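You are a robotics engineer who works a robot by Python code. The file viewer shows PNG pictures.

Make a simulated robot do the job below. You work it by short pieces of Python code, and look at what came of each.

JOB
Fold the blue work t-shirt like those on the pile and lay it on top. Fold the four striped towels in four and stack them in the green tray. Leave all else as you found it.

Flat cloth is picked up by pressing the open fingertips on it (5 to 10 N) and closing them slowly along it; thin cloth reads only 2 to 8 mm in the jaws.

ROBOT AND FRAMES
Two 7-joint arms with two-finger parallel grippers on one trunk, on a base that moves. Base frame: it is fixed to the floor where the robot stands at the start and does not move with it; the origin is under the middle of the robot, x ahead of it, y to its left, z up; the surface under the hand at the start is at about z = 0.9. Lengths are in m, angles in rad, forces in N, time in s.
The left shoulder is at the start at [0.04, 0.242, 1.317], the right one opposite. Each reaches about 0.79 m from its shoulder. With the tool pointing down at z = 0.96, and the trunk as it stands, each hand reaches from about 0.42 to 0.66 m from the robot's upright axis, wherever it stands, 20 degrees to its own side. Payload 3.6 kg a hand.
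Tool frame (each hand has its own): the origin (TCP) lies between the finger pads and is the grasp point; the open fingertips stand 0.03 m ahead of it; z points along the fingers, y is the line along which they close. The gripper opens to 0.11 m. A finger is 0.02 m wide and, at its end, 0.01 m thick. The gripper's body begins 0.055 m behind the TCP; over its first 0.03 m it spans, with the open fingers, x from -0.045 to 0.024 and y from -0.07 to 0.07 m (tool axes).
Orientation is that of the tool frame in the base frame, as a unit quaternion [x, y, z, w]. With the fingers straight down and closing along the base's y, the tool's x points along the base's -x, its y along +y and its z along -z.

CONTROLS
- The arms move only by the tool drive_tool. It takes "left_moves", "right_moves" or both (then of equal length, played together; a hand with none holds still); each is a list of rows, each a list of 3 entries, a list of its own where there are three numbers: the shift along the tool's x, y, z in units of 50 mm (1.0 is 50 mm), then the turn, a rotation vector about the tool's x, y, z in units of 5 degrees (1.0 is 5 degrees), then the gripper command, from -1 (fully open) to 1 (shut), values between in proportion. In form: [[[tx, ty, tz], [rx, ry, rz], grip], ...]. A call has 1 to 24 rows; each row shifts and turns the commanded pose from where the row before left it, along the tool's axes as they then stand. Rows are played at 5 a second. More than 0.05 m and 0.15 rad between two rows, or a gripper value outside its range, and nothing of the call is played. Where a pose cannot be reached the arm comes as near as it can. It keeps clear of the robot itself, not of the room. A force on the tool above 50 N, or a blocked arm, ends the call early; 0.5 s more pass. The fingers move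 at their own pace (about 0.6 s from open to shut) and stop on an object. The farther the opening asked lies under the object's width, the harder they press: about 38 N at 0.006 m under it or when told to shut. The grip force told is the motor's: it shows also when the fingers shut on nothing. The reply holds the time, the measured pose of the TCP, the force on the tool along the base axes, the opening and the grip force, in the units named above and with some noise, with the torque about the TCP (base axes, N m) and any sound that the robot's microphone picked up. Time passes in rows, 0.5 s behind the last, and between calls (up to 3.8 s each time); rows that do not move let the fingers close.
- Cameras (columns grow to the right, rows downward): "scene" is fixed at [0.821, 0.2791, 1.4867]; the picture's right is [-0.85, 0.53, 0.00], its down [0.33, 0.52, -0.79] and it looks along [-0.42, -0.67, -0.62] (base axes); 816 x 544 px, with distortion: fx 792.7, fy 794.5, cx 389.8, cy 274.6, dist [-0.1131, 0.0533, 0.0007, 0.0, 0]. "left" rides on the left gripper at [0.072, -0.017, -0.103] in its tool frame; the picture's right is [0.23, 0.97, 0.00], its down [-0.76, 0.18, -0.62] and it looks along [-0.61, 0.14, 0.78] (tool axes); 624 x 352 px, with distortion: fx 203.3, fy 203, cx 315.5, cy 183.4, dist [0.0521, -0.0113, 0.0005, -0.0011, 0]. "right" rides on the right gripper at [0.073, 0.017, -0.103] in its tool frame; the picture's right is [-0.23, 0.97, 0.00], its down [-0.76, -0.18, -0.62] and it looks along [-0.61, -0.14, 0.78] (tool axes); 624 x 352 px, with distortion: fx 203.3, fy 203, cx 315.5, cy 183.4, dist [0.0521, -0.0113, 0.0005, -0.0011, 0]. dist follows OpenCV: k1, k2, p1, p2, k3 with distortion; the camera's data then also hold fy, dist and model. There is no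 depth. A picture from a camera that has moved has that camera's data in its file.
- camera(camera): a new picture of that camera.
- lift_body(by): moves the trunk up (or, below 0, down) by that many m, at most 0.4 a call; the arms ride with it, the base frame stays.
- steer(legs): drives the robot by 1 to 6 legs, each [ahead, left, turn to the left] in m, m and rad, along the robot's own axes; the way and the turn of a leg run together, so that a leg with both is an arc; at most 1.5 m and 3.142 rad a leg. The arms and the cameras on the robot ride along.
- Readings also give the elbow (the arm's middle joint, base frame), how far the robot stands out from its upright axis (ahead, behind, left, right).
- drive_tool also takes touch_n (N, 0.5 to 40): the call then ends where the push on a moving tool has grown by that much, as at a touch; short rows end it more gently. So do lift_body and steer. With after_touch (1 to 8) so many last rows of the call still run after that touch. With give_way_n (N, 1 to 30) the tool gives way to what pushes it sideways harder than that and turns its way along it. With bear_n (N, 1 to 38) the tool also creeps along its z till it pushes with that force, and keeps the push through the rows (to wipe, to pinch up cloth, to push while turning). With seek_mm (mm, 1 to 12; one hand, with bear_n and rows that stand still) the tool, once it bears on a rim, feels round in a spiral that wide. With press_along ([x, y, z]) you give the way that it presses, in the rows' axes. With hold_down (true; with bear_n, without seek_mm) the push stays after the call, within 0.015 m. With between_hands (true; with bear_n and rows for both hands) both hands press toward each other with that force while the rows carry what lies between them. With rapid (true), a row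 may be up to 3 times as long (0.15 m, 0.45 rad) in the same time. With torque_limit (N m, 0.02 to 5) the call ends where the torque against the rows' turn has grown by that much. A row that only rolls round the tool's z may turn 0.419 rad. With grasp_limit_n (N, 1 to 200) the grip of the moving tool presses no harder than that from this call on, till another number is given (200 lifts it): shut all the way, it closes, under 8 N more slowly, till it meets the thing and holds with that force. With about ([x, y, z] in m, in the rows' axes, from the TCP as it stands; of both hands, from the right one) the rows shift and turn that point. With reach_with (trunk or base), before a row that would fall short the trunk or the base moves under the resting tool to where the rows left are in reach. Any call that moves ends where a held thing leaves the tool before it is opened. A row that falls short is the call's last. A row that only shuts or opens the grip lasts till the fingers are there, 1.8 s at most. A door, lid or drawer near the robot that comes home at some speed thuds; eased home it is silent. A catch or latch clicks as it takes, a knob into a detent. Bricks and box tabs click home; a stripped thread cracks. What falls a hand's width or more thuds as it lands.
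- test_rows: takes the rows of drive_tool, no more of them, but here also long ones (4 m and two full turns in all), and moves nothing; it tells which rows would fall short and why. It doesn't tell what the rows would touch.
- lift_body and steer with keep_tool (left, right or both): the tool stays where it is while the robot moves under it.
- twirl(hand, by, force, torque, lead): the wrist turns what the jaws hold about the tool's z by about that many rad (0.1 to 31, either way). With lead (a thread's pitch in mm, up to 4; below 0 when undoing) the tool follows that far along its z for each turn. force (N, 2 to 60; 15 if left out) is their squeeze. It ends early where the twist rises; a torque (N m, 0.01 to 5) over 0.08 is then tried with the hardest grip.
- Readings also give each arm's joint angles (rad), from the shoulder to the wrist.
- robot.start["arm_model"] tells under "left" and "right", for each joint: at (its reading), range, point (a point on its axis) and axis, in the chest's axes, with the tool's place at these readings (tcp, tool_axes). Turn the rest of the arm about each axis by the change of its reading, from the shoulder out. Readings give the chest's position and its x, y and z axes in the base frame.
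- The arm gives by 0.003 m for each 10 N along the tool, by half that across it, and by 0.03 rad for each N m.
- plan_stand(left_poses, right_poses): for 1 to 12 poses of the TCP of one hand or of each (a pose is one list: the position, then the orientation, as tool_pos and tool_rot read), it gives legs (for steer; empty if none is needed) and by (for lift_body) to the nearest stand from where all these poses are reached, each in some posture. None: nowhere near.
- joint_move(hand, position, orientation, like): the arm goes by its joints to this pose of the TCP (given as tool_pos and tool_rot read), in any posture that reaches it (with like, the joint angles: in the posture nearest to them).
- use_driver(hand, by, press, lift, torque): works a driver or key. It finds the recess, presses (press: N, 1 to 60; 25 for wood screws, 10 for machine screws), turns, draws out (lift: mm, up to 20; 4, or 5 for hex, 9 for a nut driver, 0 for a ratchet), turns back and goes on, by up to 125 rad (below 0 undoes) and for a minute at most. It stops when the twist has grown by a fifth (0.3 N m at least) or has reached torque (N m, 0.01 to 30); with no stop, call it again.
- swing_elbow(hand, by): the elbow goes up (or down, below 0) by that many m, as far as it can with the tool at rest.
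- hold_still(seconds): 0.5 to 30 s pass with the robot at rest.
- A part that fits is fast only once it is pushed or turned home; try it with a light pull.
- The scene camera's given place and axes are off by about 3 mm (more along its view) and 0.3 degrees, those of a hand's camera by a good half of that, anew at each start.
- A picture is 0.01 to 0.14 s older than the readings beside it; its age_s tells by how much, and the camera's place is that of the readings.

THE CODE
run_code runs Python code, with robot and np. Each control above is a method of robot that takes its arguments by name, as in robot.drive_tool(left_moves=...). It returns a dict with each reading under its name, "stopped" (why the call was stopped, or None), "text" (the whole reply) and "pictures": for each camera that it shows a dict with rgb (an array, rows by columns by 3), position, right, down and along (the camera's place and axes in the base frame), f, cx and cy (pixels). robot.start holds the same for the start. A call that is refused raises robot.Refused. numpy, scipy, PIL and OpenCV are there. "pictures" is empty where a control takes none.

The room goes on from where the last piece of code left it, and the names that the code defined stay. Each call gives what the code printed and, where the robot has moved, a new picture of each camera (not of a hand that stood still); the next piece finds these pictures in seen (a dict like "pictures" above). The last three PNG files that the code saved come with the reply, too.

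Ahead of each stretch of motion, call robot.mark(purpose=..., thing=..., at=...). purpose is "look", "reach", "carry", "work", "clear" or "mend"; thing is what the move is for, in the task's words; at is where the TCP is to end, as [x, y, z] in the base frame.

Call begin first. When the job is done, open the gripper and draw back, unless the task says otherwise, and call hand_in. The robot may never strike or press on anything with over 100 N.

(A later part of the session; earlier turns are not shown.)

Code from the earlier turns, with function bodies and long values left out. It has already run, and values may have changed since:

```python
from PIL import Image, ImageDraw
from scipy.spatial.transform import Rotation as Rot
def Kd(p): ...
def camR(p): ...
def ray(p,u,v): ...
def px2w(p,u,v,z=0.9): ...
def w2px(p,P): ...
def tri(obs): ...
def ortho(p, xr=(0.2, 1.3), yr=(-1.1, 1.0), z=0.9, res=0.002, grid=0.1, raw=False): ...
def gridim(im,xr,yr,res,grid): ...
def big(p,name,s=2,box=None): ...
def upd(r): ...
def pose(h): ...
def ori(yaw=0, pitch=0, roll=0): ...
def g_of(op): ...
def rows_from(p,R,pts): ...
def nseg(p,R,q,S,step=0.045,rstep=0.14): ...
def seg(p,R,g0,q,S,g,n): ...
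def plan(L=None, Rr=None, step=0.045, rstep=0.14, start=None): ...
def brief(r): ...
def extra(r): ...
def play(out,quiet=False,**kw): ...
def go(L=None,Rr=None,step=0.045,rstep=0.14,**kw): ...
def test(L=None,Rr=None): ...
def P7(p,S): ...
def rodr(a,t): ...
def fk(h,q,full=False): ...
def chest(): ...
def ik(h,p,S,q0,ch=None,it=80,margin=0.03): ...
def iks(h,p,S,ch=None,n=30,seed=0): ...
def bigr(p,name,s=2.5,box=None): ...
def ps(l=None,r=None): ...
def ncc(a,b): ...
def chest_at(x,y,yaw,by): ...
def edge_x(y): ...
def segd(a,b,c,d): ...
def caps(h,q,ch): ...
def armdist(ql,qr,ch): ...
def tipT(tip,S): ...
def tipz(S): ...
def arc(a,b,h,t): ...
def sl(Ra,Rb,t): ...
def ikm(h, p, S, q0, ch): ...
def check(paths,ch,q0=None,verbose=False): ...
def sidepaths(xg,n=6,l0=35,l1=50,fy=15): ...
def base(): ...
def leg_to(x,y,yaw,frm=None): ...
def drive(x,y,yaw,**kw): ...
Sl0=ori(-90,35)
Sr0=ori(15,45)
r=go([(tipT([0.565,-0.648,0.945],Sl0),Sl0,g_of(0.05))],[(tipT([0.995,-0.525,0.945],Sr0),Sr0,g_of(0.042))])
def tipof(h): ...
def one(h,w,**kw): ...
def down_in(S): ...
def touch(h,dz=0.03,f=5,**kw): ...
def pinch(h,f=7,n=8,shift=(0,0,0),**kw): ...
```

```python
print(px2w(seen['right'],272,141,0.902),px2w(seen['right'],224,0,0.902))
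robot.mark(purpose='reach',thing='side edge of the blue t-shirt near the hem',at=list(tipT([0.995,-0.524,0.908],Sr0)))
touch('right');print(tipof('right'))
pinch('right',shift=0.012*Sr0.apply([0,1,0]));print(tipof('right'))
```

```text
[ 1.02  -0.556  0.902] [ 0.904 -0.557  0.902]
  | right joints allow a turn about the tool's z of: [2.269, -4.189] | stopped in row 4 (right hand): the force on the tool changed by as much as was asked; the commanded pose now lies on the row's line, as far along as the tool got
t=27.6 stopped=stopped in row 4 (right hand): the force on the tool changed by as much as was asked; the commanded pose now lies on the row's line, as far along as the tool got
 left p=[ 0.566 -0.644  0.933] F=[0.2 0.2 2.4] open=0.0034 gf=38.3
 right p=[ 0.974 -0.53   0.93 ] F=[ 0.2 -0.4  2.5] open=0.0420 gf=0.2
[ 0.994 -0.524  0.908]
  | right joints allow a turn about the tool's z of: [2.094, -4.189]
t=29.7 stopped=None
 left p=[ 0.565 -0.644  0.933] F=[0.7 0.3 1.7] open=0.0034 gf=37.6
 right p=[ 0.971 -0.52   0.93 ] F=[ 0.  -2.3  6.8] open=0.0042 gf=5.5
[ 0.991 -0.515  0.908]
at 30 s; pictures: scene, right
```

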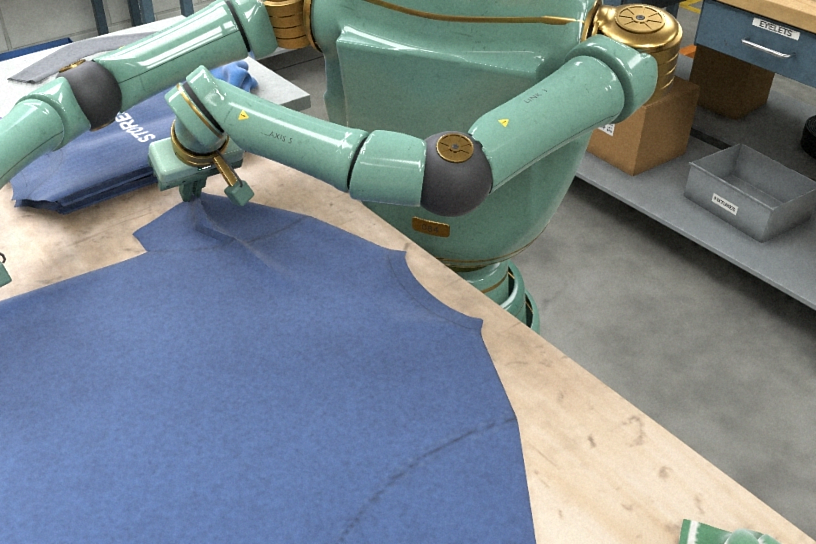

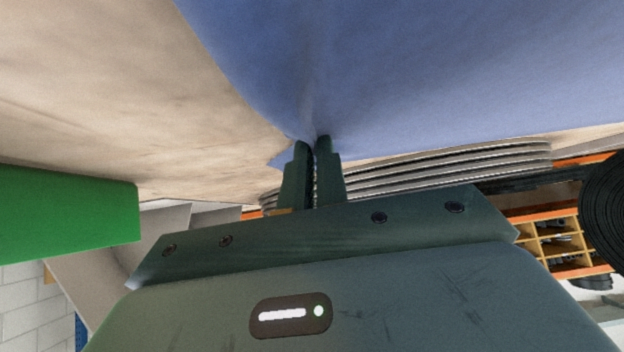

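```python
def rotw(ax,deg): return Rot.from_euler(ax,deg,degrees=True)
a_l=tipof('left');a_r=tipof('right')
b_l=np.array([0.566,-0.265,0.922]);b_r=np.array([0.992,-0.382,0.924])
Sl1=ori(-90,45);Sr1=rotw('x',-12)*Sr0
out={'left':[],'right':[]}
for t in np.linspace(0,1,19)[1:]:
    S=sl(Sl0,Sl1,t);out['left'].append((tipT(arc(a_l,b_l,0.165,t),S),S,1.0))
    S=sl(Sr0,Sr1,t);out['right'].append((tipT(arc(a_r,b_r,0.06,t),S),S,1.0))
def testo(out):
    r=robot.test_rows(**{h+'_moves':rows_from(*pose(h),out[h][:24]) for h in out});print(r['text']);return 'every row' in r['text']
if testo(out):
    robot.mark(purpose='work',thing='fold the right side of the blue t-shirt in',at=list(out['left'][-1][0]))
    play(out)
```

```text
right hand would fall short: row 16, 17 (row 16: the arm is stretched; short by 0.008 m and 0.0 rad; the last pose is in reach with the trunk moved by -0.15 m; with reach_with the robot looks for a place from which the rows are in reach)
at 30 s; pictures: scene
```

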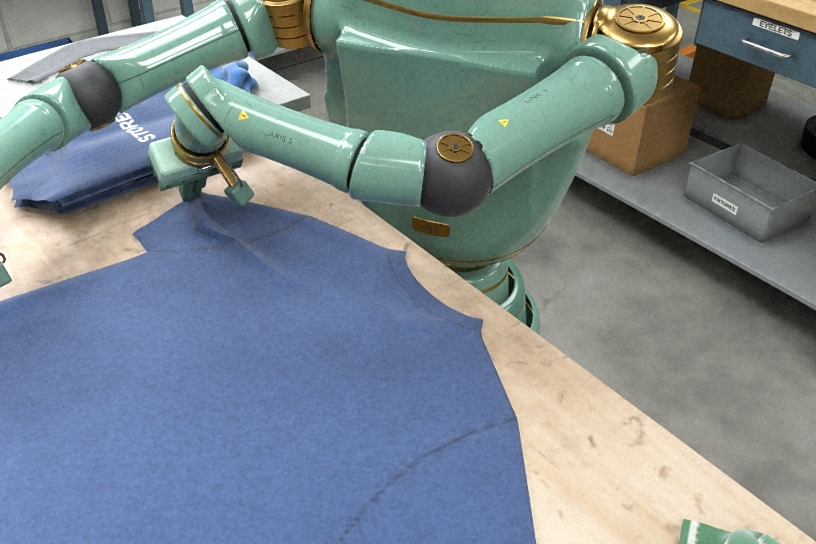

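```python
Sr1=Sr0
out={'left':[],'right':[]}
for t in np.linspace(0,1,19)[1:]:
    S=sl(Sl0,Sl1,t);out['left'].append((tipT(arc(a_l,b_l,0.165,t),S),S,1.0))
    S=sl(Sr0,Sr1,t);out['right'].append((tipT(arc(a_r,b_r,0.06,t),S),S,1.0))
if testo(out):
    robot.mark(purpose='work',thing='fold the right side of the blue t-shirt in',at=list(out['left'][-1][0]))
    play(out)
```

```text
every row is in reach
  | left joints allow a turn about the tool's z of: [2.793, -3.84] | right joints allow a turn about the tool's z of: [2.094, -4.014]
t=33.8 stopped=None
 left p=[ 0.566 -0.244  0.942] F=[0.7 0.  1.1] open=0.0034 gf=37.8
 right p=[ 0.971 -0.386  0.942] F=[-0.1  0.2  0.3] open=0.0041 gf=4.8
at 34 s; pictures: scene, right, left
```

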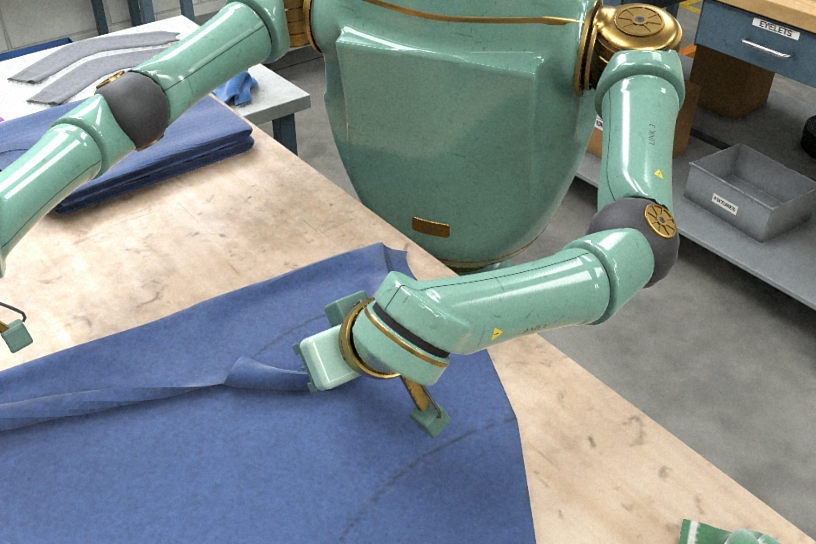

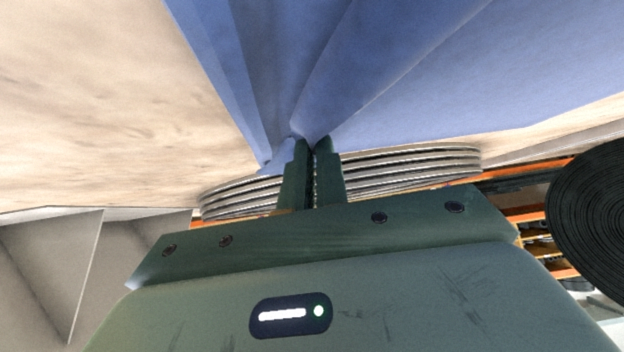

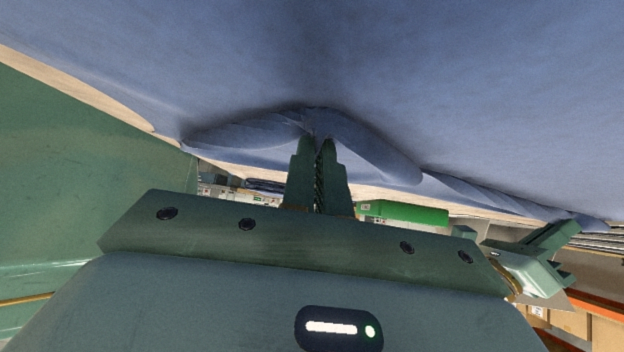

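```python
def sc_or(name='a.png',xr=(0.3,0.92),yr=(-0.75,0.15),z=0.903,res=0.0008): ortho(seen['scene'],xr,yr,z,res,0.05).save(name)
sc_or()
for uv in((163,0),(255,165),(262,175)): print(px2w(seen['right'],*uv,0.904))
big(seen['right'],'b.png',3,(120,0,480,220))
```

```text
[ 0.897 -0.427  0.904]
[ 1.071 -0.437  0.904]
[ 1.129 -0.438  0.904]
at 34 s; pictures: a.png, b.png
```

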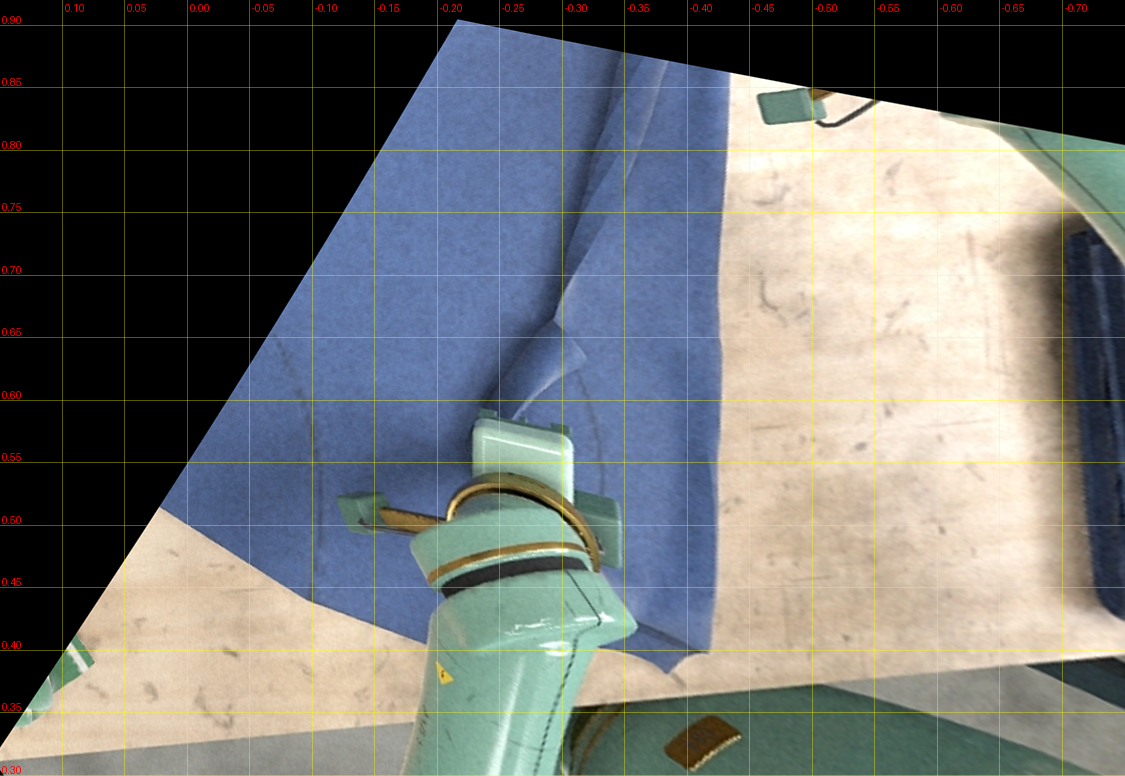

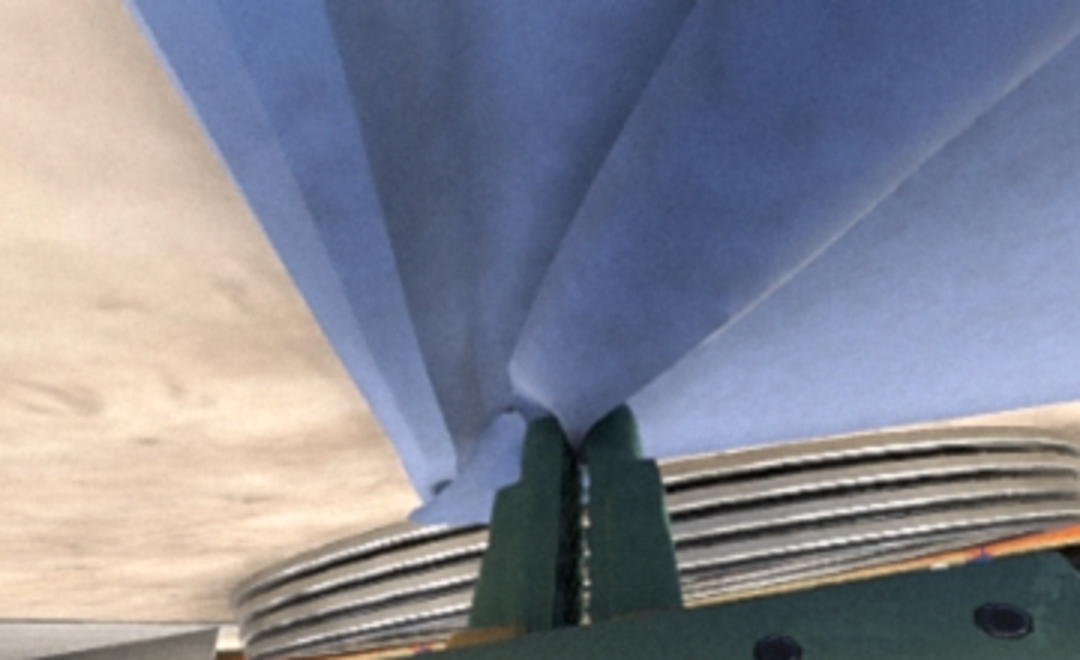

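```python
robot.mark(purpose='mend',thing='right side fold of the blue t-shirt',at=list(tipT([0.566,-0.285,0.925],Sl1)))
Slm=ori(-90,38)
out=plan([(tipT([0.566,-0.435,1.118],Slm),Slm,1),(tipT([0.566,-0.478,1.08],Slm),Slm,1),(tipT([0.566,-0.40,1.015],Sl1),Sl1,1),(tipT([0.566,-0.285,0.925],Sl1),Sl1,1)],
         [(tipT([0.992,-0.435,0.978],Sr0),Sr0,1),(tipT([0.992,-0.468,0.955],Sr0),Sr0,1),(tipT([0.992,-0.44,0.94],Sr0),Sr0,1),(tipT([0.992,-0.405,0.922],Sr0),Sr0,1)],step=0.03)
print(len(out['left']))
if testo(out): play(out)
```

```text
20
every row is in reach
  | left joints allow a turn about the tool's z of: [2.793, -3.84] | right joints allow a turn about the tool's z of: [2.094, -4.189]
t=38.9 stopped=None
 left p=[ 0.566 -0.264  0.946] F=[ 0.6 -0.4  0.4] open=0.0034 gf=38.1
 right p=[ 0.971 -0.411  0.943] F=[-0.1 -0.2 -0.2] open=0.0041 gf=4.4
at 39 s; pictures: scene, right, left
```

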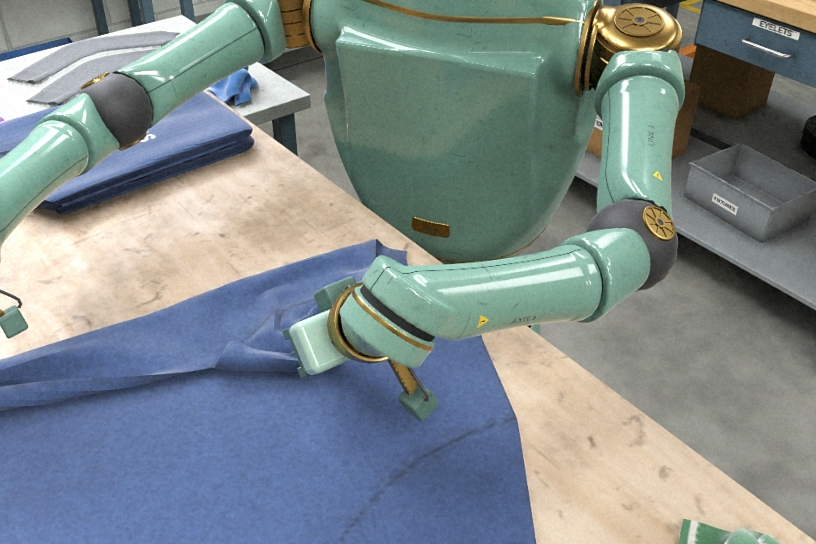

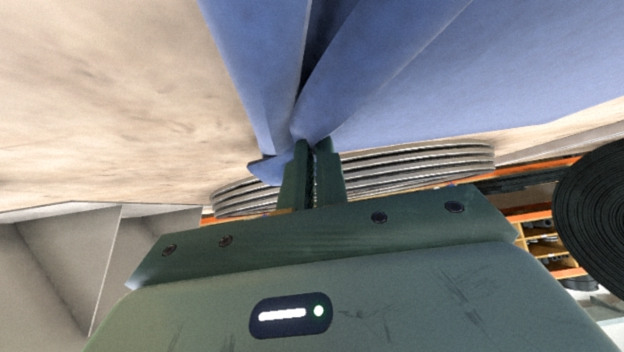

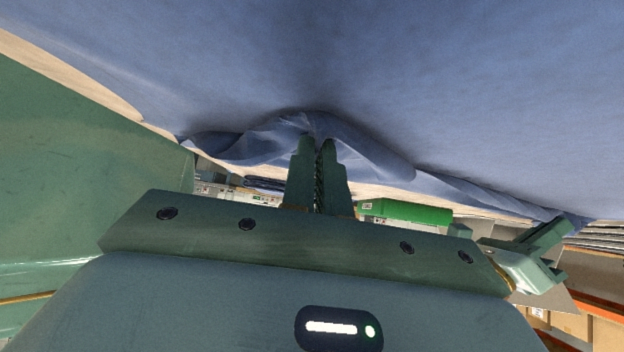

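```python
sc_or()
ortho(seen['right'],(0.85,1.2),(-0.6,-0.2),0.904,0.0006,0.05).save('b.png')
```

```text
at 39 s; pictures: a.png, b.png
```

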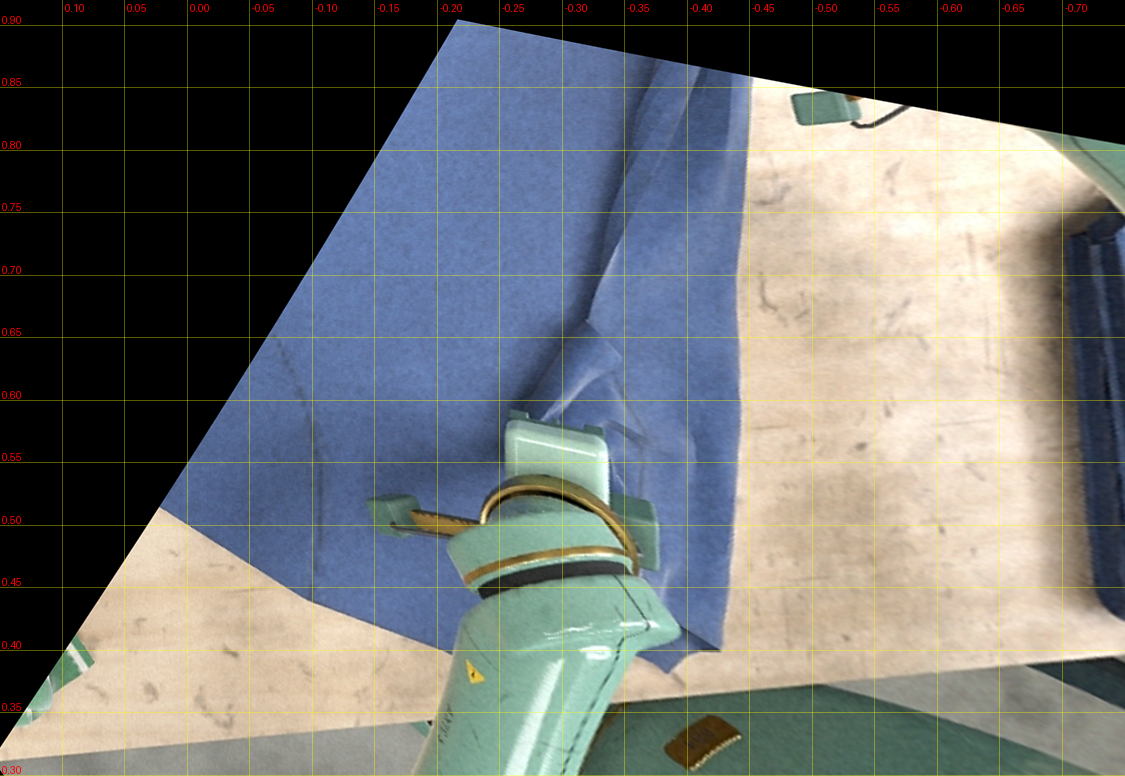

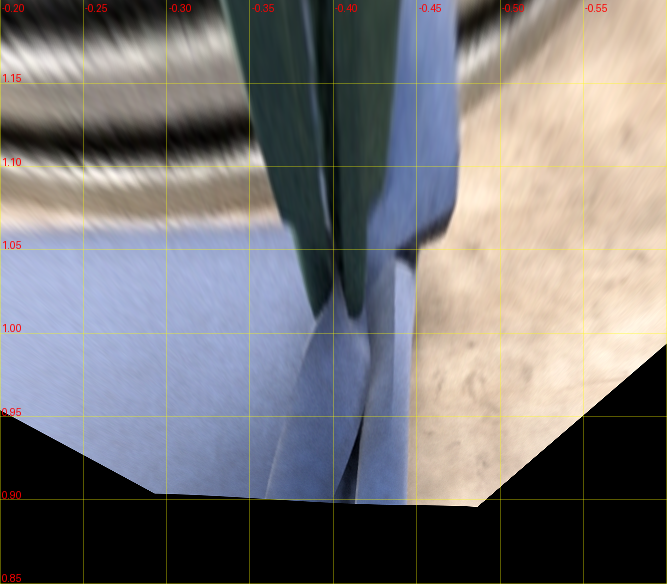

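```python
robot.mark(purpose='work',thing='smooth the right flap of the blue t-shirt',at=list(tipT([0.566,-0.247,0.922],Sl1)))
go([(tipT([0.566,-0.247,0.922],Sl1),Sl1,1)],[(tipT([0.992,-0.392,0.922],Sr0),Sr0,1)],step=0.012)
robot.mark(purpose='clear',thing='blue t-shirt',at=list(tipT([0.55,-0.15,1.03],Sl1)))
go([(None,None,g_of(0.05),3),(tipT([0.566,-0.215,0.96],Sl1),Sl1,None),(tipT([0.55,-0.17,1.03],ori(-80,30)),ori(-80,30),None)],
   [(None,None,g_of(0.035),3),(tipT([0.975,-0.385,0.965],Sr0),Sr0,None),(tipT([0.86,-0.40,1.02],ori(20,25)),ori(20,25),None)])
sc_or()
```

```text
| left joints allow a turn about the tool's z of: [2.793, -3.84] | right joints allow a turn about the tool's z of: [2.094, -4.189]
t=40.5 stopped=None
 left p=[ 0.566 -0.226  0.943] F=[ 0.8 -0.7  0.1] open=0.0034 gf=37.9
 right p=[ 0.972 -0.397  0.943] F=[-0.5  0.  -0.3] open=0.0041 gf=4.7
  | left joints allow a turn about the tool's z of: [2.967, -3.665] | right joints allow a turn about the tool's z of: [1.396, -4.363]
t=48.2 stopped=None
 left p=[ 0.547 -0.154  1.056] F=[ 0.2 -0.1 -0.2] open=0.0503 gf=0.0
 right p=[ 0.848 -0.404  1.047] F=[ 0.2 -0.1 -0.1] open=0.0351 gf=0.2
at 48 s; pictures: scene, right, left, a.png
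```

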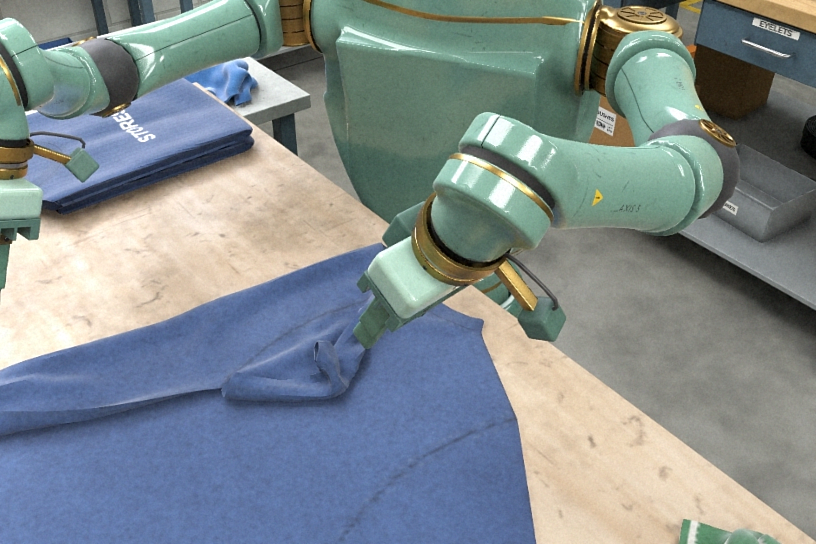

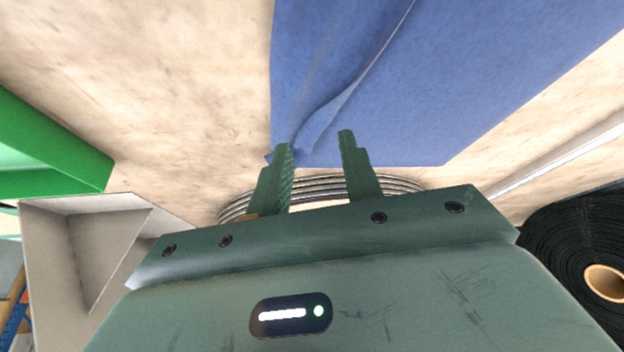

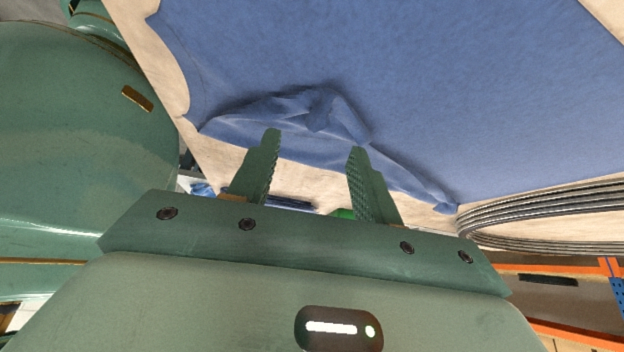

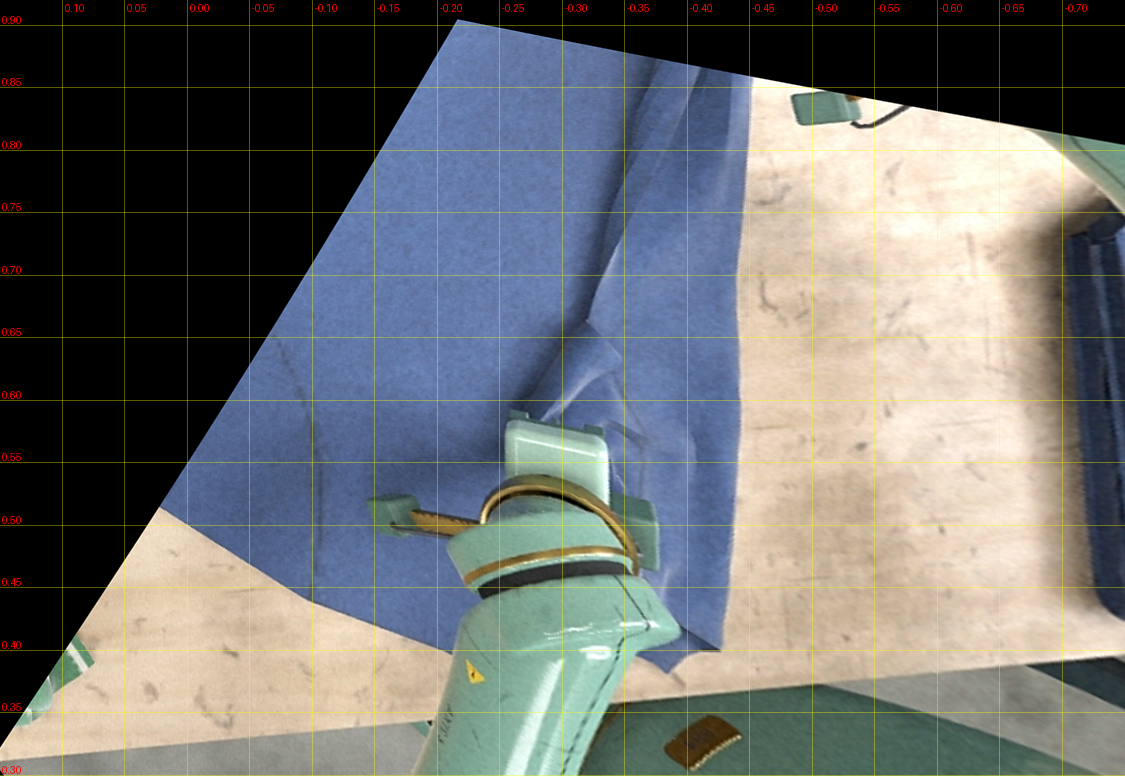

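```python
def cam(c):
    r=robot.camera(camera=c);p=r['pictures'][c];LP[c]=p;return p
LP={}
def sc_or(name='a.png',xr=(0.3,0.92),yr=(-0.75,0.15),z=0.903,res=0.0008): ortho(cam('scene'),xr,yr,z,res,0.05).save(name)
sc_or()
ortho(seen['right'],(0.8,1.15),(-0.55,0.0),0.904,0.0006,0.05).save('b.png')
big(seen['scene'],'c.png',3,(0,220,420,470))
```

```text
at 48 s; pictures: a.png, b.png, c.png
```

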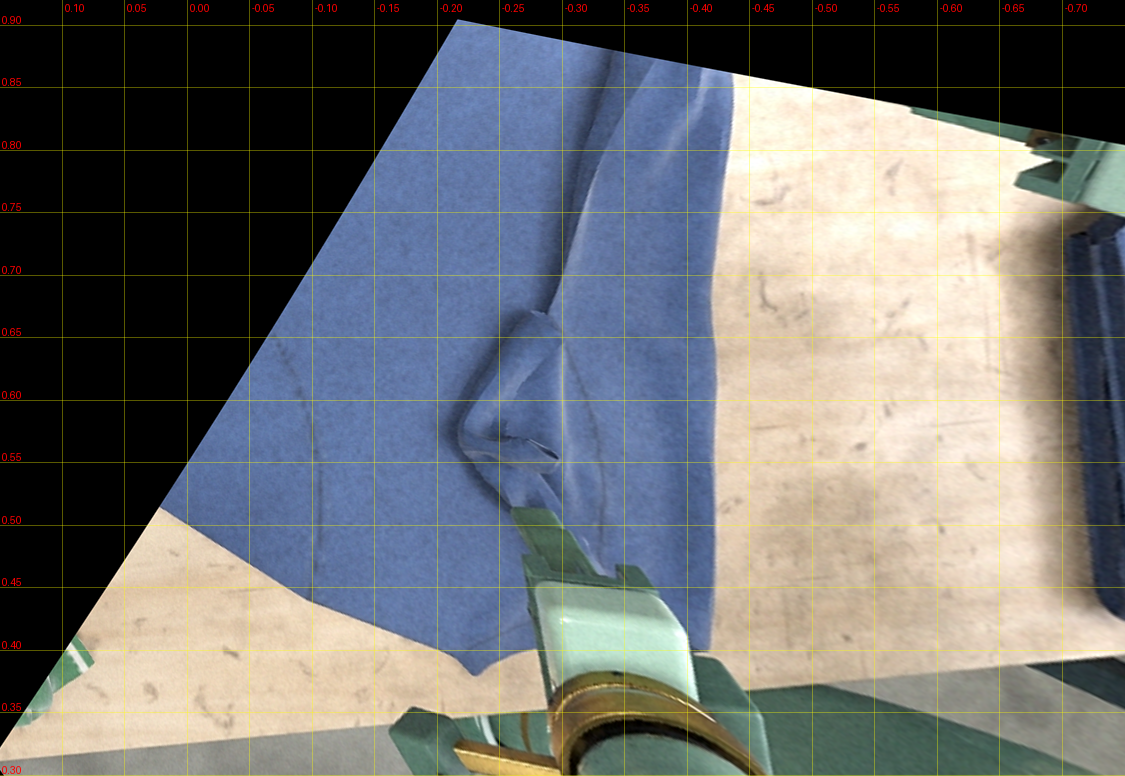

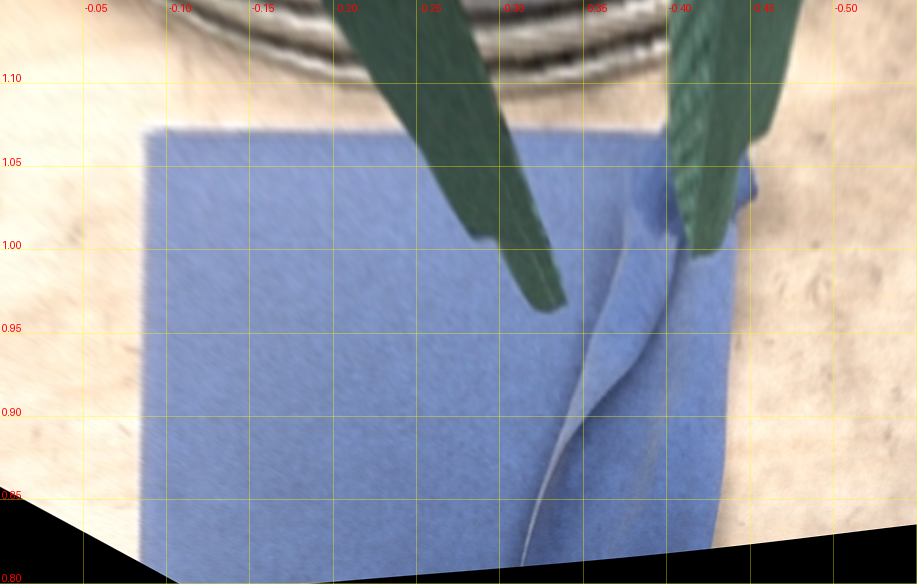

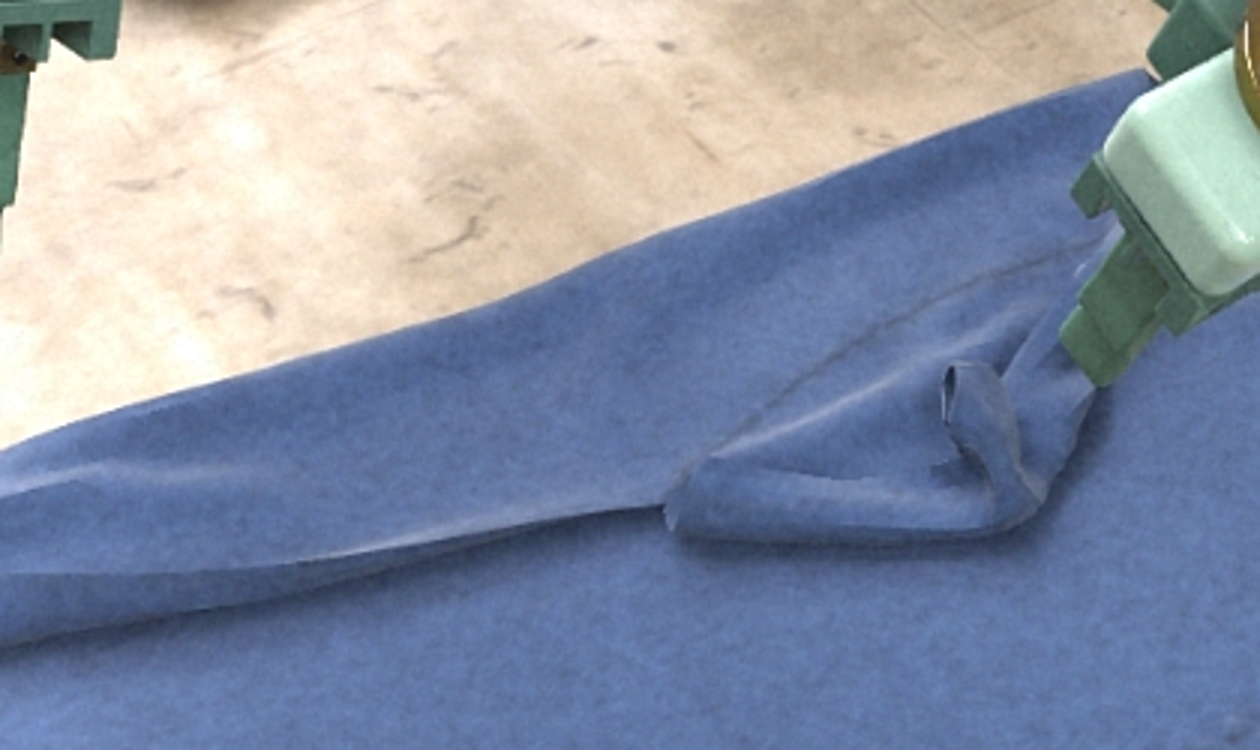

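```python
def zoom(p,name,box,s=5,step=20):
    I=Image.fromarray(p['rgb']).crop(box);I=I.resize((int(I.width*s),int(I.height*s)),Image.BICUBIC)
    d=ImageDraw.Draw(I,'RGBA')
    for u in range(int(np.ceil(box[0]/step)*step),box[2],step):
        x=(u-box[0]+0.5)*s;d.line([(x,0),(x,8)],fill=(255,0,0,255));d.text((x+2,8),str(u),fill=(255,0,0,255))
        for v in range(int(np.ceil(box[1]/step)*step),box[3],step):
            y=(v-box[1]+0.5)*s;d.ellipse([x-1,y-1,x+1,y+1],fill=(255,0,0,200))
    for v in range(int(np.ceil(box[1]/step)*step),box[3],step):
        y=(v-box[1]+0.5)*s;d.line([(0,y),(8,y)],fill=(255,0,0,255));d.text((10,y-5),str(v),fill=(255,0,0,255))
    if name: I.save(name)
    return I
zoom(cam('left'),'a.png',(180,60,480,230),4)
zoom(cam('scene'),'b.png',(200,280,400,420),6)
zoom(cam('right'),'c.png',(230,60,390,190),6)
```

```text
at 48 s; pictures: a.png, b.png, c.png
```

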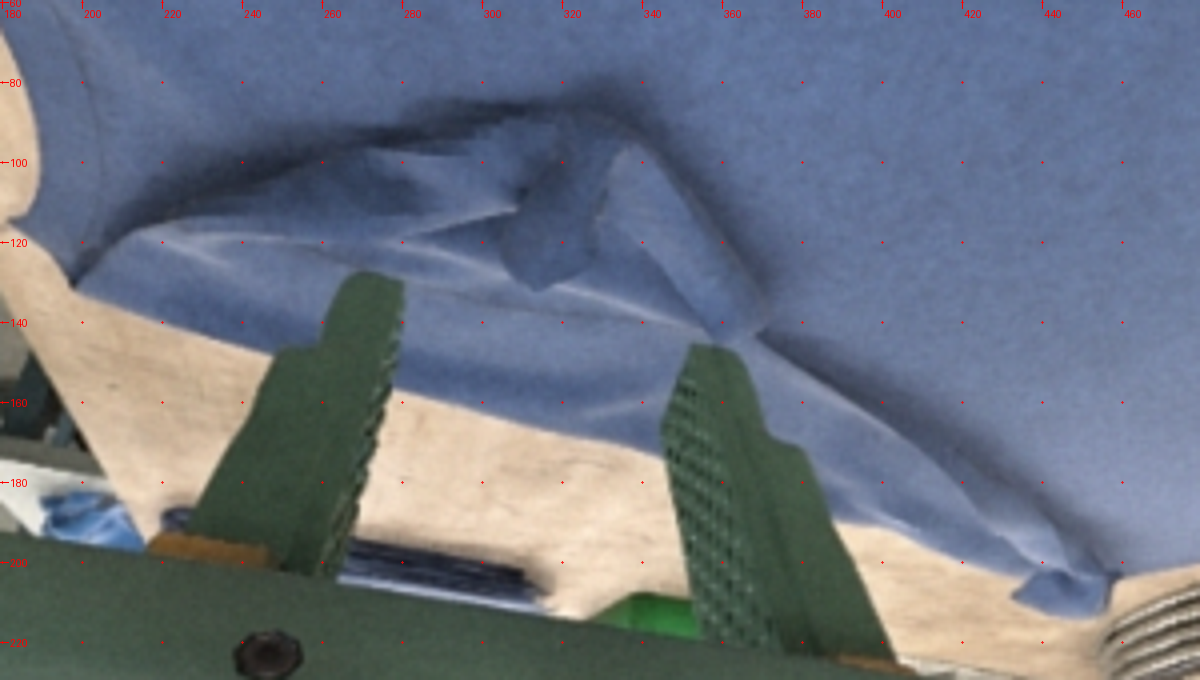

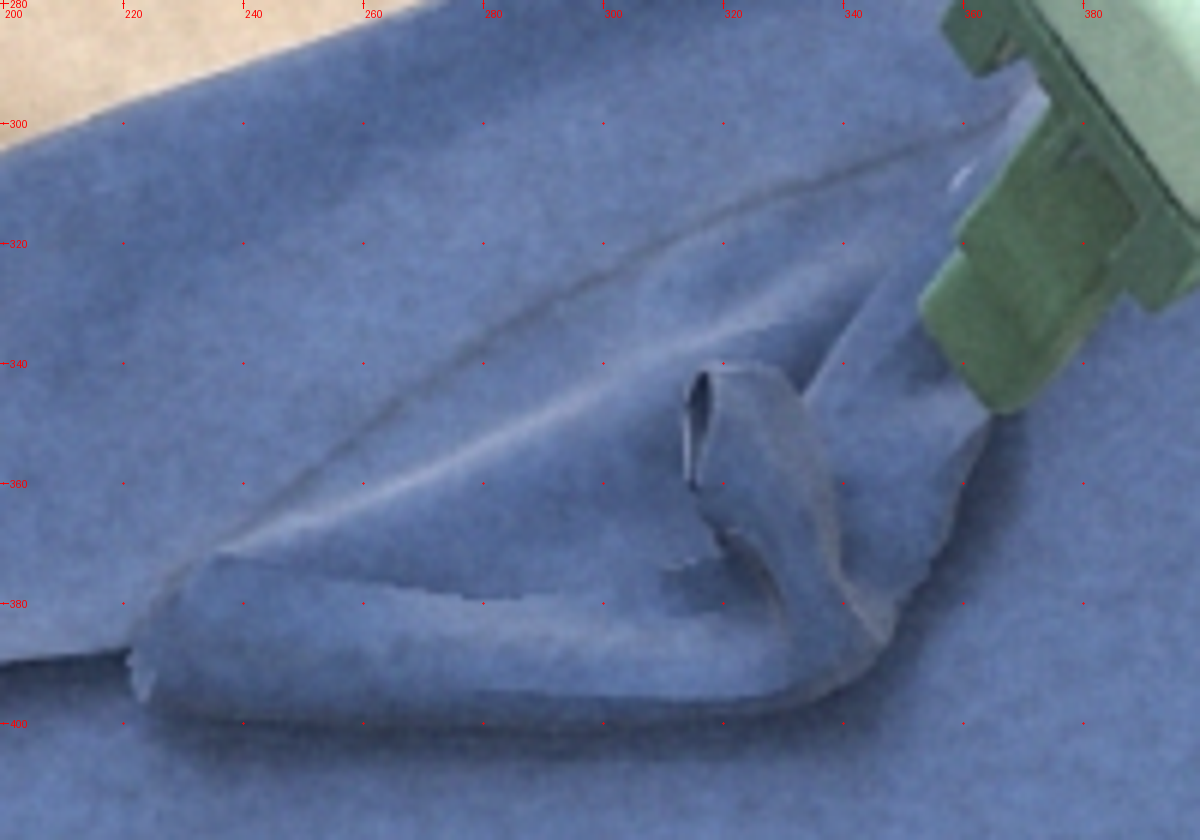

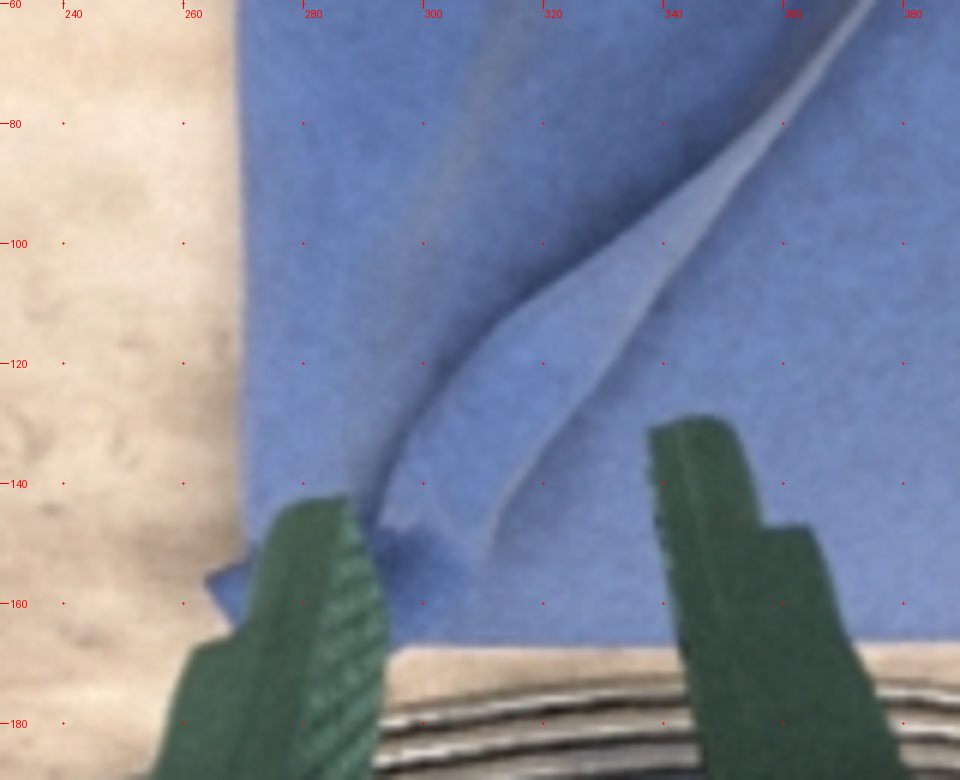

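```python
print(tri([(LP['scene'],318,341),(LP['left'],314,132)]))
print(tri([(LP['scene'],222,390),(LP['left'],368,143)]))
print(tri([(LP['scene'],340,396),(LP['left'],322,88)]))
print(tri([(LP['right'],264,156),(LP['left'],433,208)]))
print(tri([(LP['right'],316,112),(LP['left'],420,188)]))
print(px2w(LP['left'],198,132,0.904),px2w(LP['scene'],382,243,0.904))
```

```text
(array([ 0.573, -0.252,  0.95 ]), [1.63551607119196, 1.340245952170649])
(array([ 0.671, -0.276,  0.916]), [4.142550465302787, 2.767585456755131])
(array([ 0.568, -0.224,  0.9  ]), [5.894241480429323, 5.421730291895677])
(array([ 1.003, -0.451,  0.923]), [1.3808521746515618, 0.820817443493344])
(array([ 0.903, -0.387,  0.916]), [12.46014284097693, 6.185498041186663])
[ 0.404 -0.426  0.904] [ 0.399 -0.413  0.904]
at 48 s; pictures: none, as the robot has not moved
```

```python
robot.mark(purpose='mend',thing='curled sleeve tip of the blue t-shirt',at=list(tipT([0.572,-0.248,0.932],ori(-90,5))))
S=ori(-90,5)
go([(tipT([0.572,-0.248,0.985],S),S,g_of(0.05)),(tipT([0.572,-0.248,0.932],S),S,None)])
go([(None,None,1,3)])
zoom(cam('scene'),'a.png',(200,240,440,420),5)
```

```text
| left joints allow a turn about the tool's z of: [2.967, -4.014]
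t=50.2 stopped=None
 left p=[ 0.571 -0.246  0.962] F=[ 0.3 -0.1  0.2] open=0.0503 gf=0.0
 right p=[ 0.848 -0.404  1.047] F=[ 0.1 -0.2 -0.2] open=0.0351 gf=0.1
  | left joints allow a turn about the tool's z of: [2.967, -4.014]
t=51.8 stopped=None
 left p=[ 0.571 -0.246  0.962] F=[0.1 0.1 0. ] open=0.0031 gf=36.2
 right p=[ 0.848 -0.404  1.047] F=[ 0.1 -0.2 -0.1] open=0.0351 gf=0.0
at 52 s; pictures: scene, left, a.png
```

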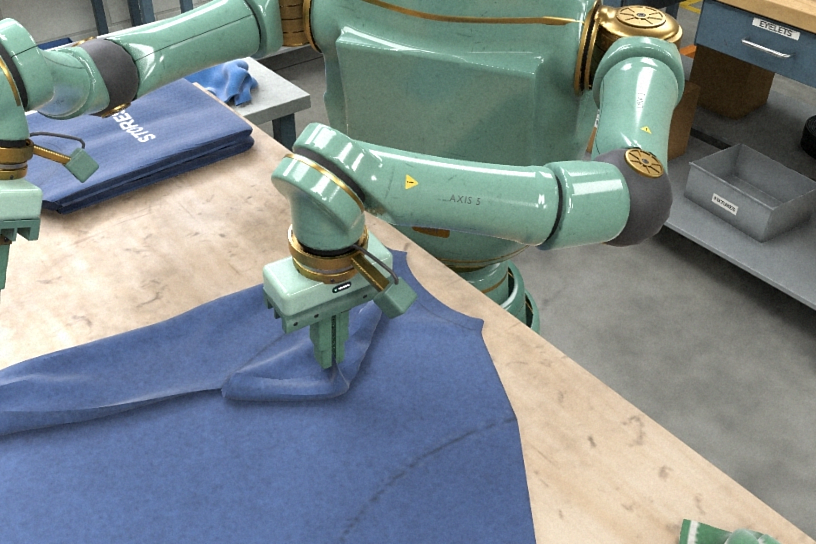

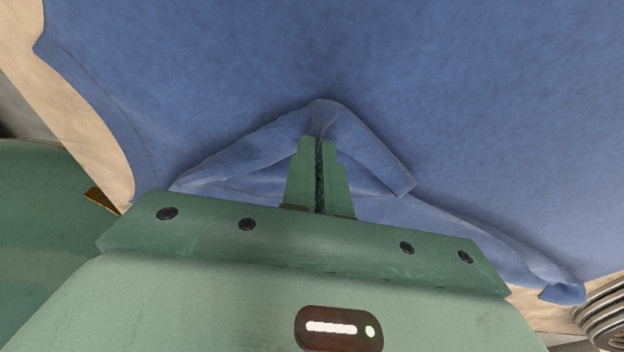

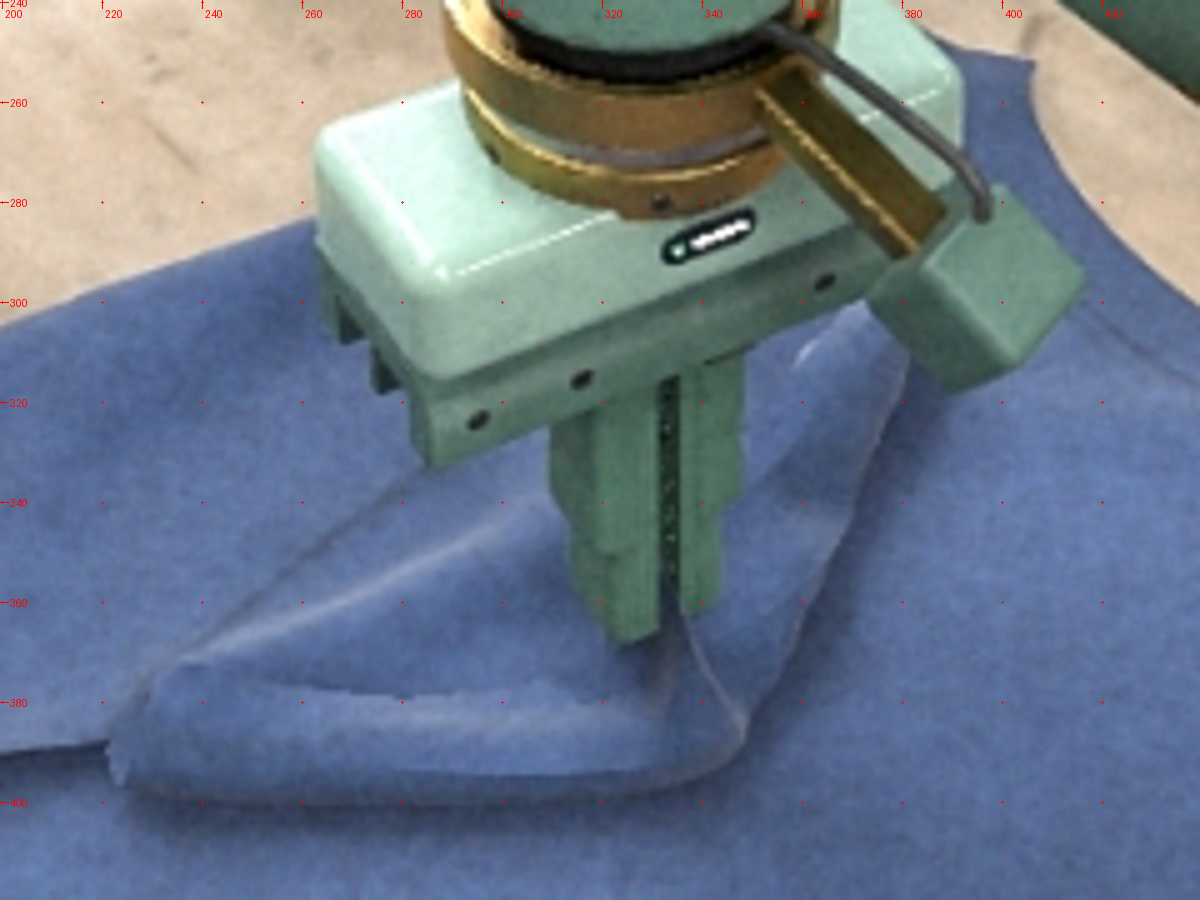

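```python
robot.mark(purpose='mend',thing='right side fold of the blue t-shirt',at=list(tipT([0.562,-0.265,0.922],Sl1)))
S1=ori(-90,15);S2=ori(-90,25);S3=ori(-90,30)
out=plan([(tipT([0.57,-0.30,1.015],S1),S1,1),(tipT([0.568,-0.425,1.132],S2),S2,1),(tipT([0.566,-0.49,1.082],S3),S3,1),(tipT([0.563,-0.40,1.02],Sl1),Sl1,1),(tipT([0.56,-0.275,0.922],Sl1),Sl1,1)],step=0.033)
print(len(out['left']))
if testo(out): play(out)
sc_or()
```

```text
21
every row is in reach
  | left joints allow a turn about the tool's z of: [2.793, -3.84]
t=56.5 stopped=None
 left p=[ 0.56  -0.253  0.944] F=[ 0.2 -0.2  0.2] open=0.0031 gf=36.6
 right p=[ 0.848 -0.404  1.047] F=[ 0.2 -0.4 -0.1] open=0.0351 gf=0.1
at 57 s; pictures: scene, left, a.png
```

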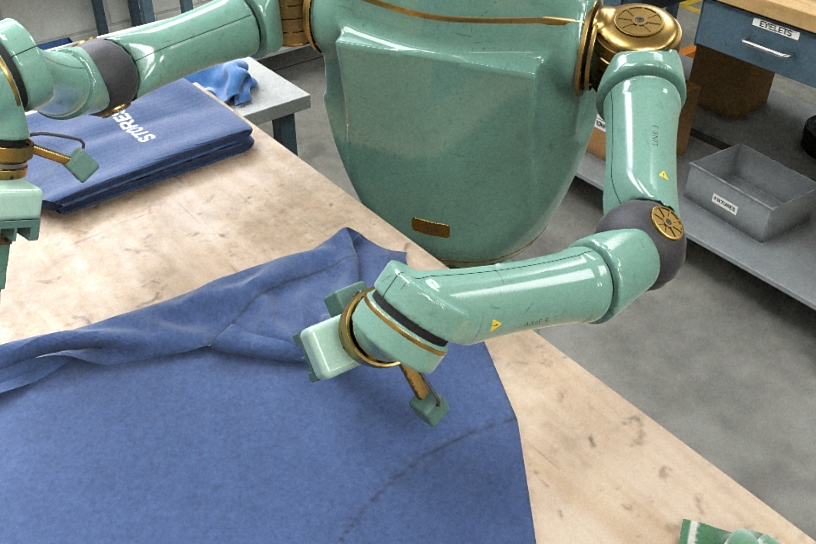

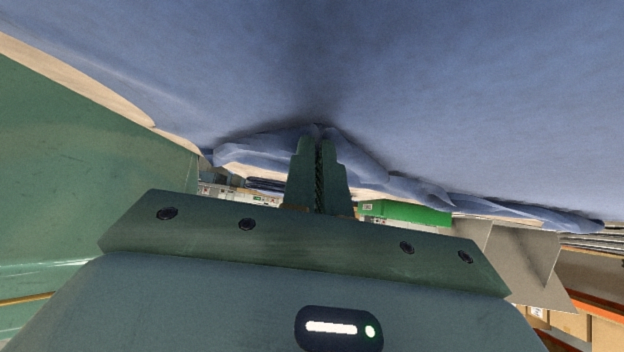

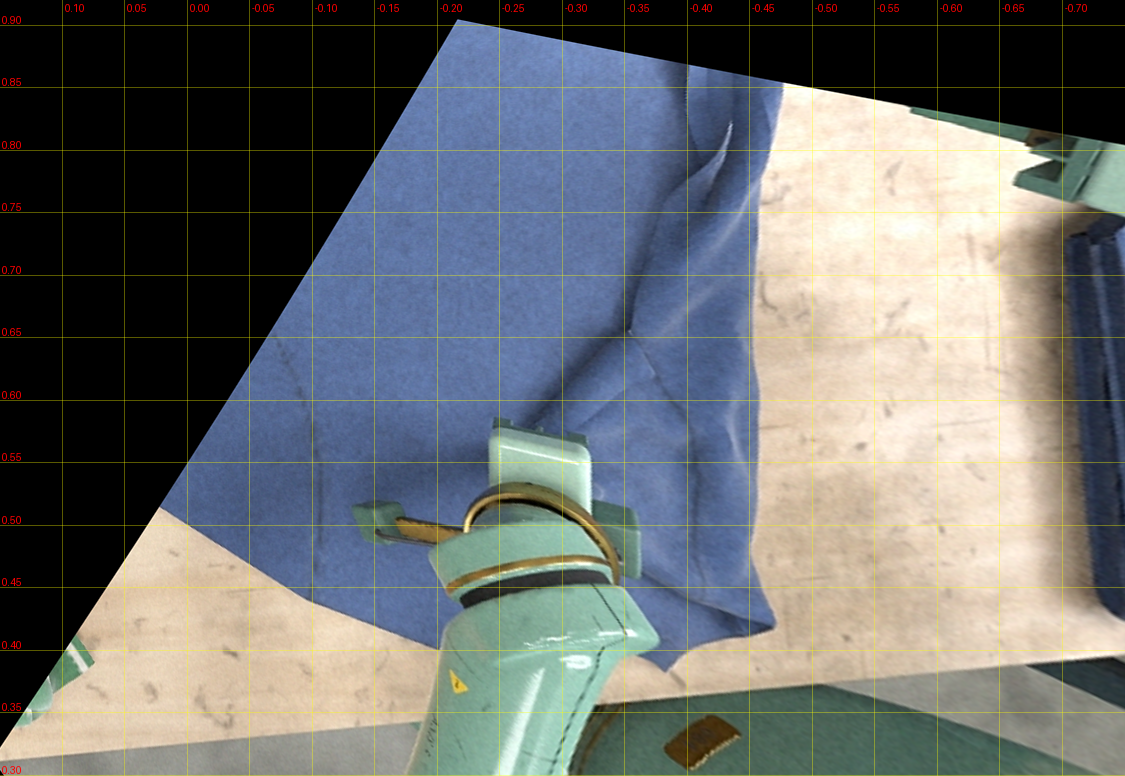

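```python
go([(tipT([0.558,-0.245,0.92],Sl1),Sl1,1)],step=0.01)
sc_or()
ortho(cam('right'),(0.8,1.15),(-0.55,-0.2),0.908,0.0005,0.05).save('b.png')
```

```text
| left joints allow a turn about the tool's z of: [2.793, -3.84]
t=58.2 stopped=None
 left p=[ 0.558 -0.224  0.942] F=[ 0.4 -0.5  0.1] open=0.0031 gf=36.1
 right p=[ 0.848 -0.404  1.047] F=[ 0.2 -0.2 -0.2] open=0.0351 gf=0.1
at 59 s; pictures: scene, left, a.png, b.png
```

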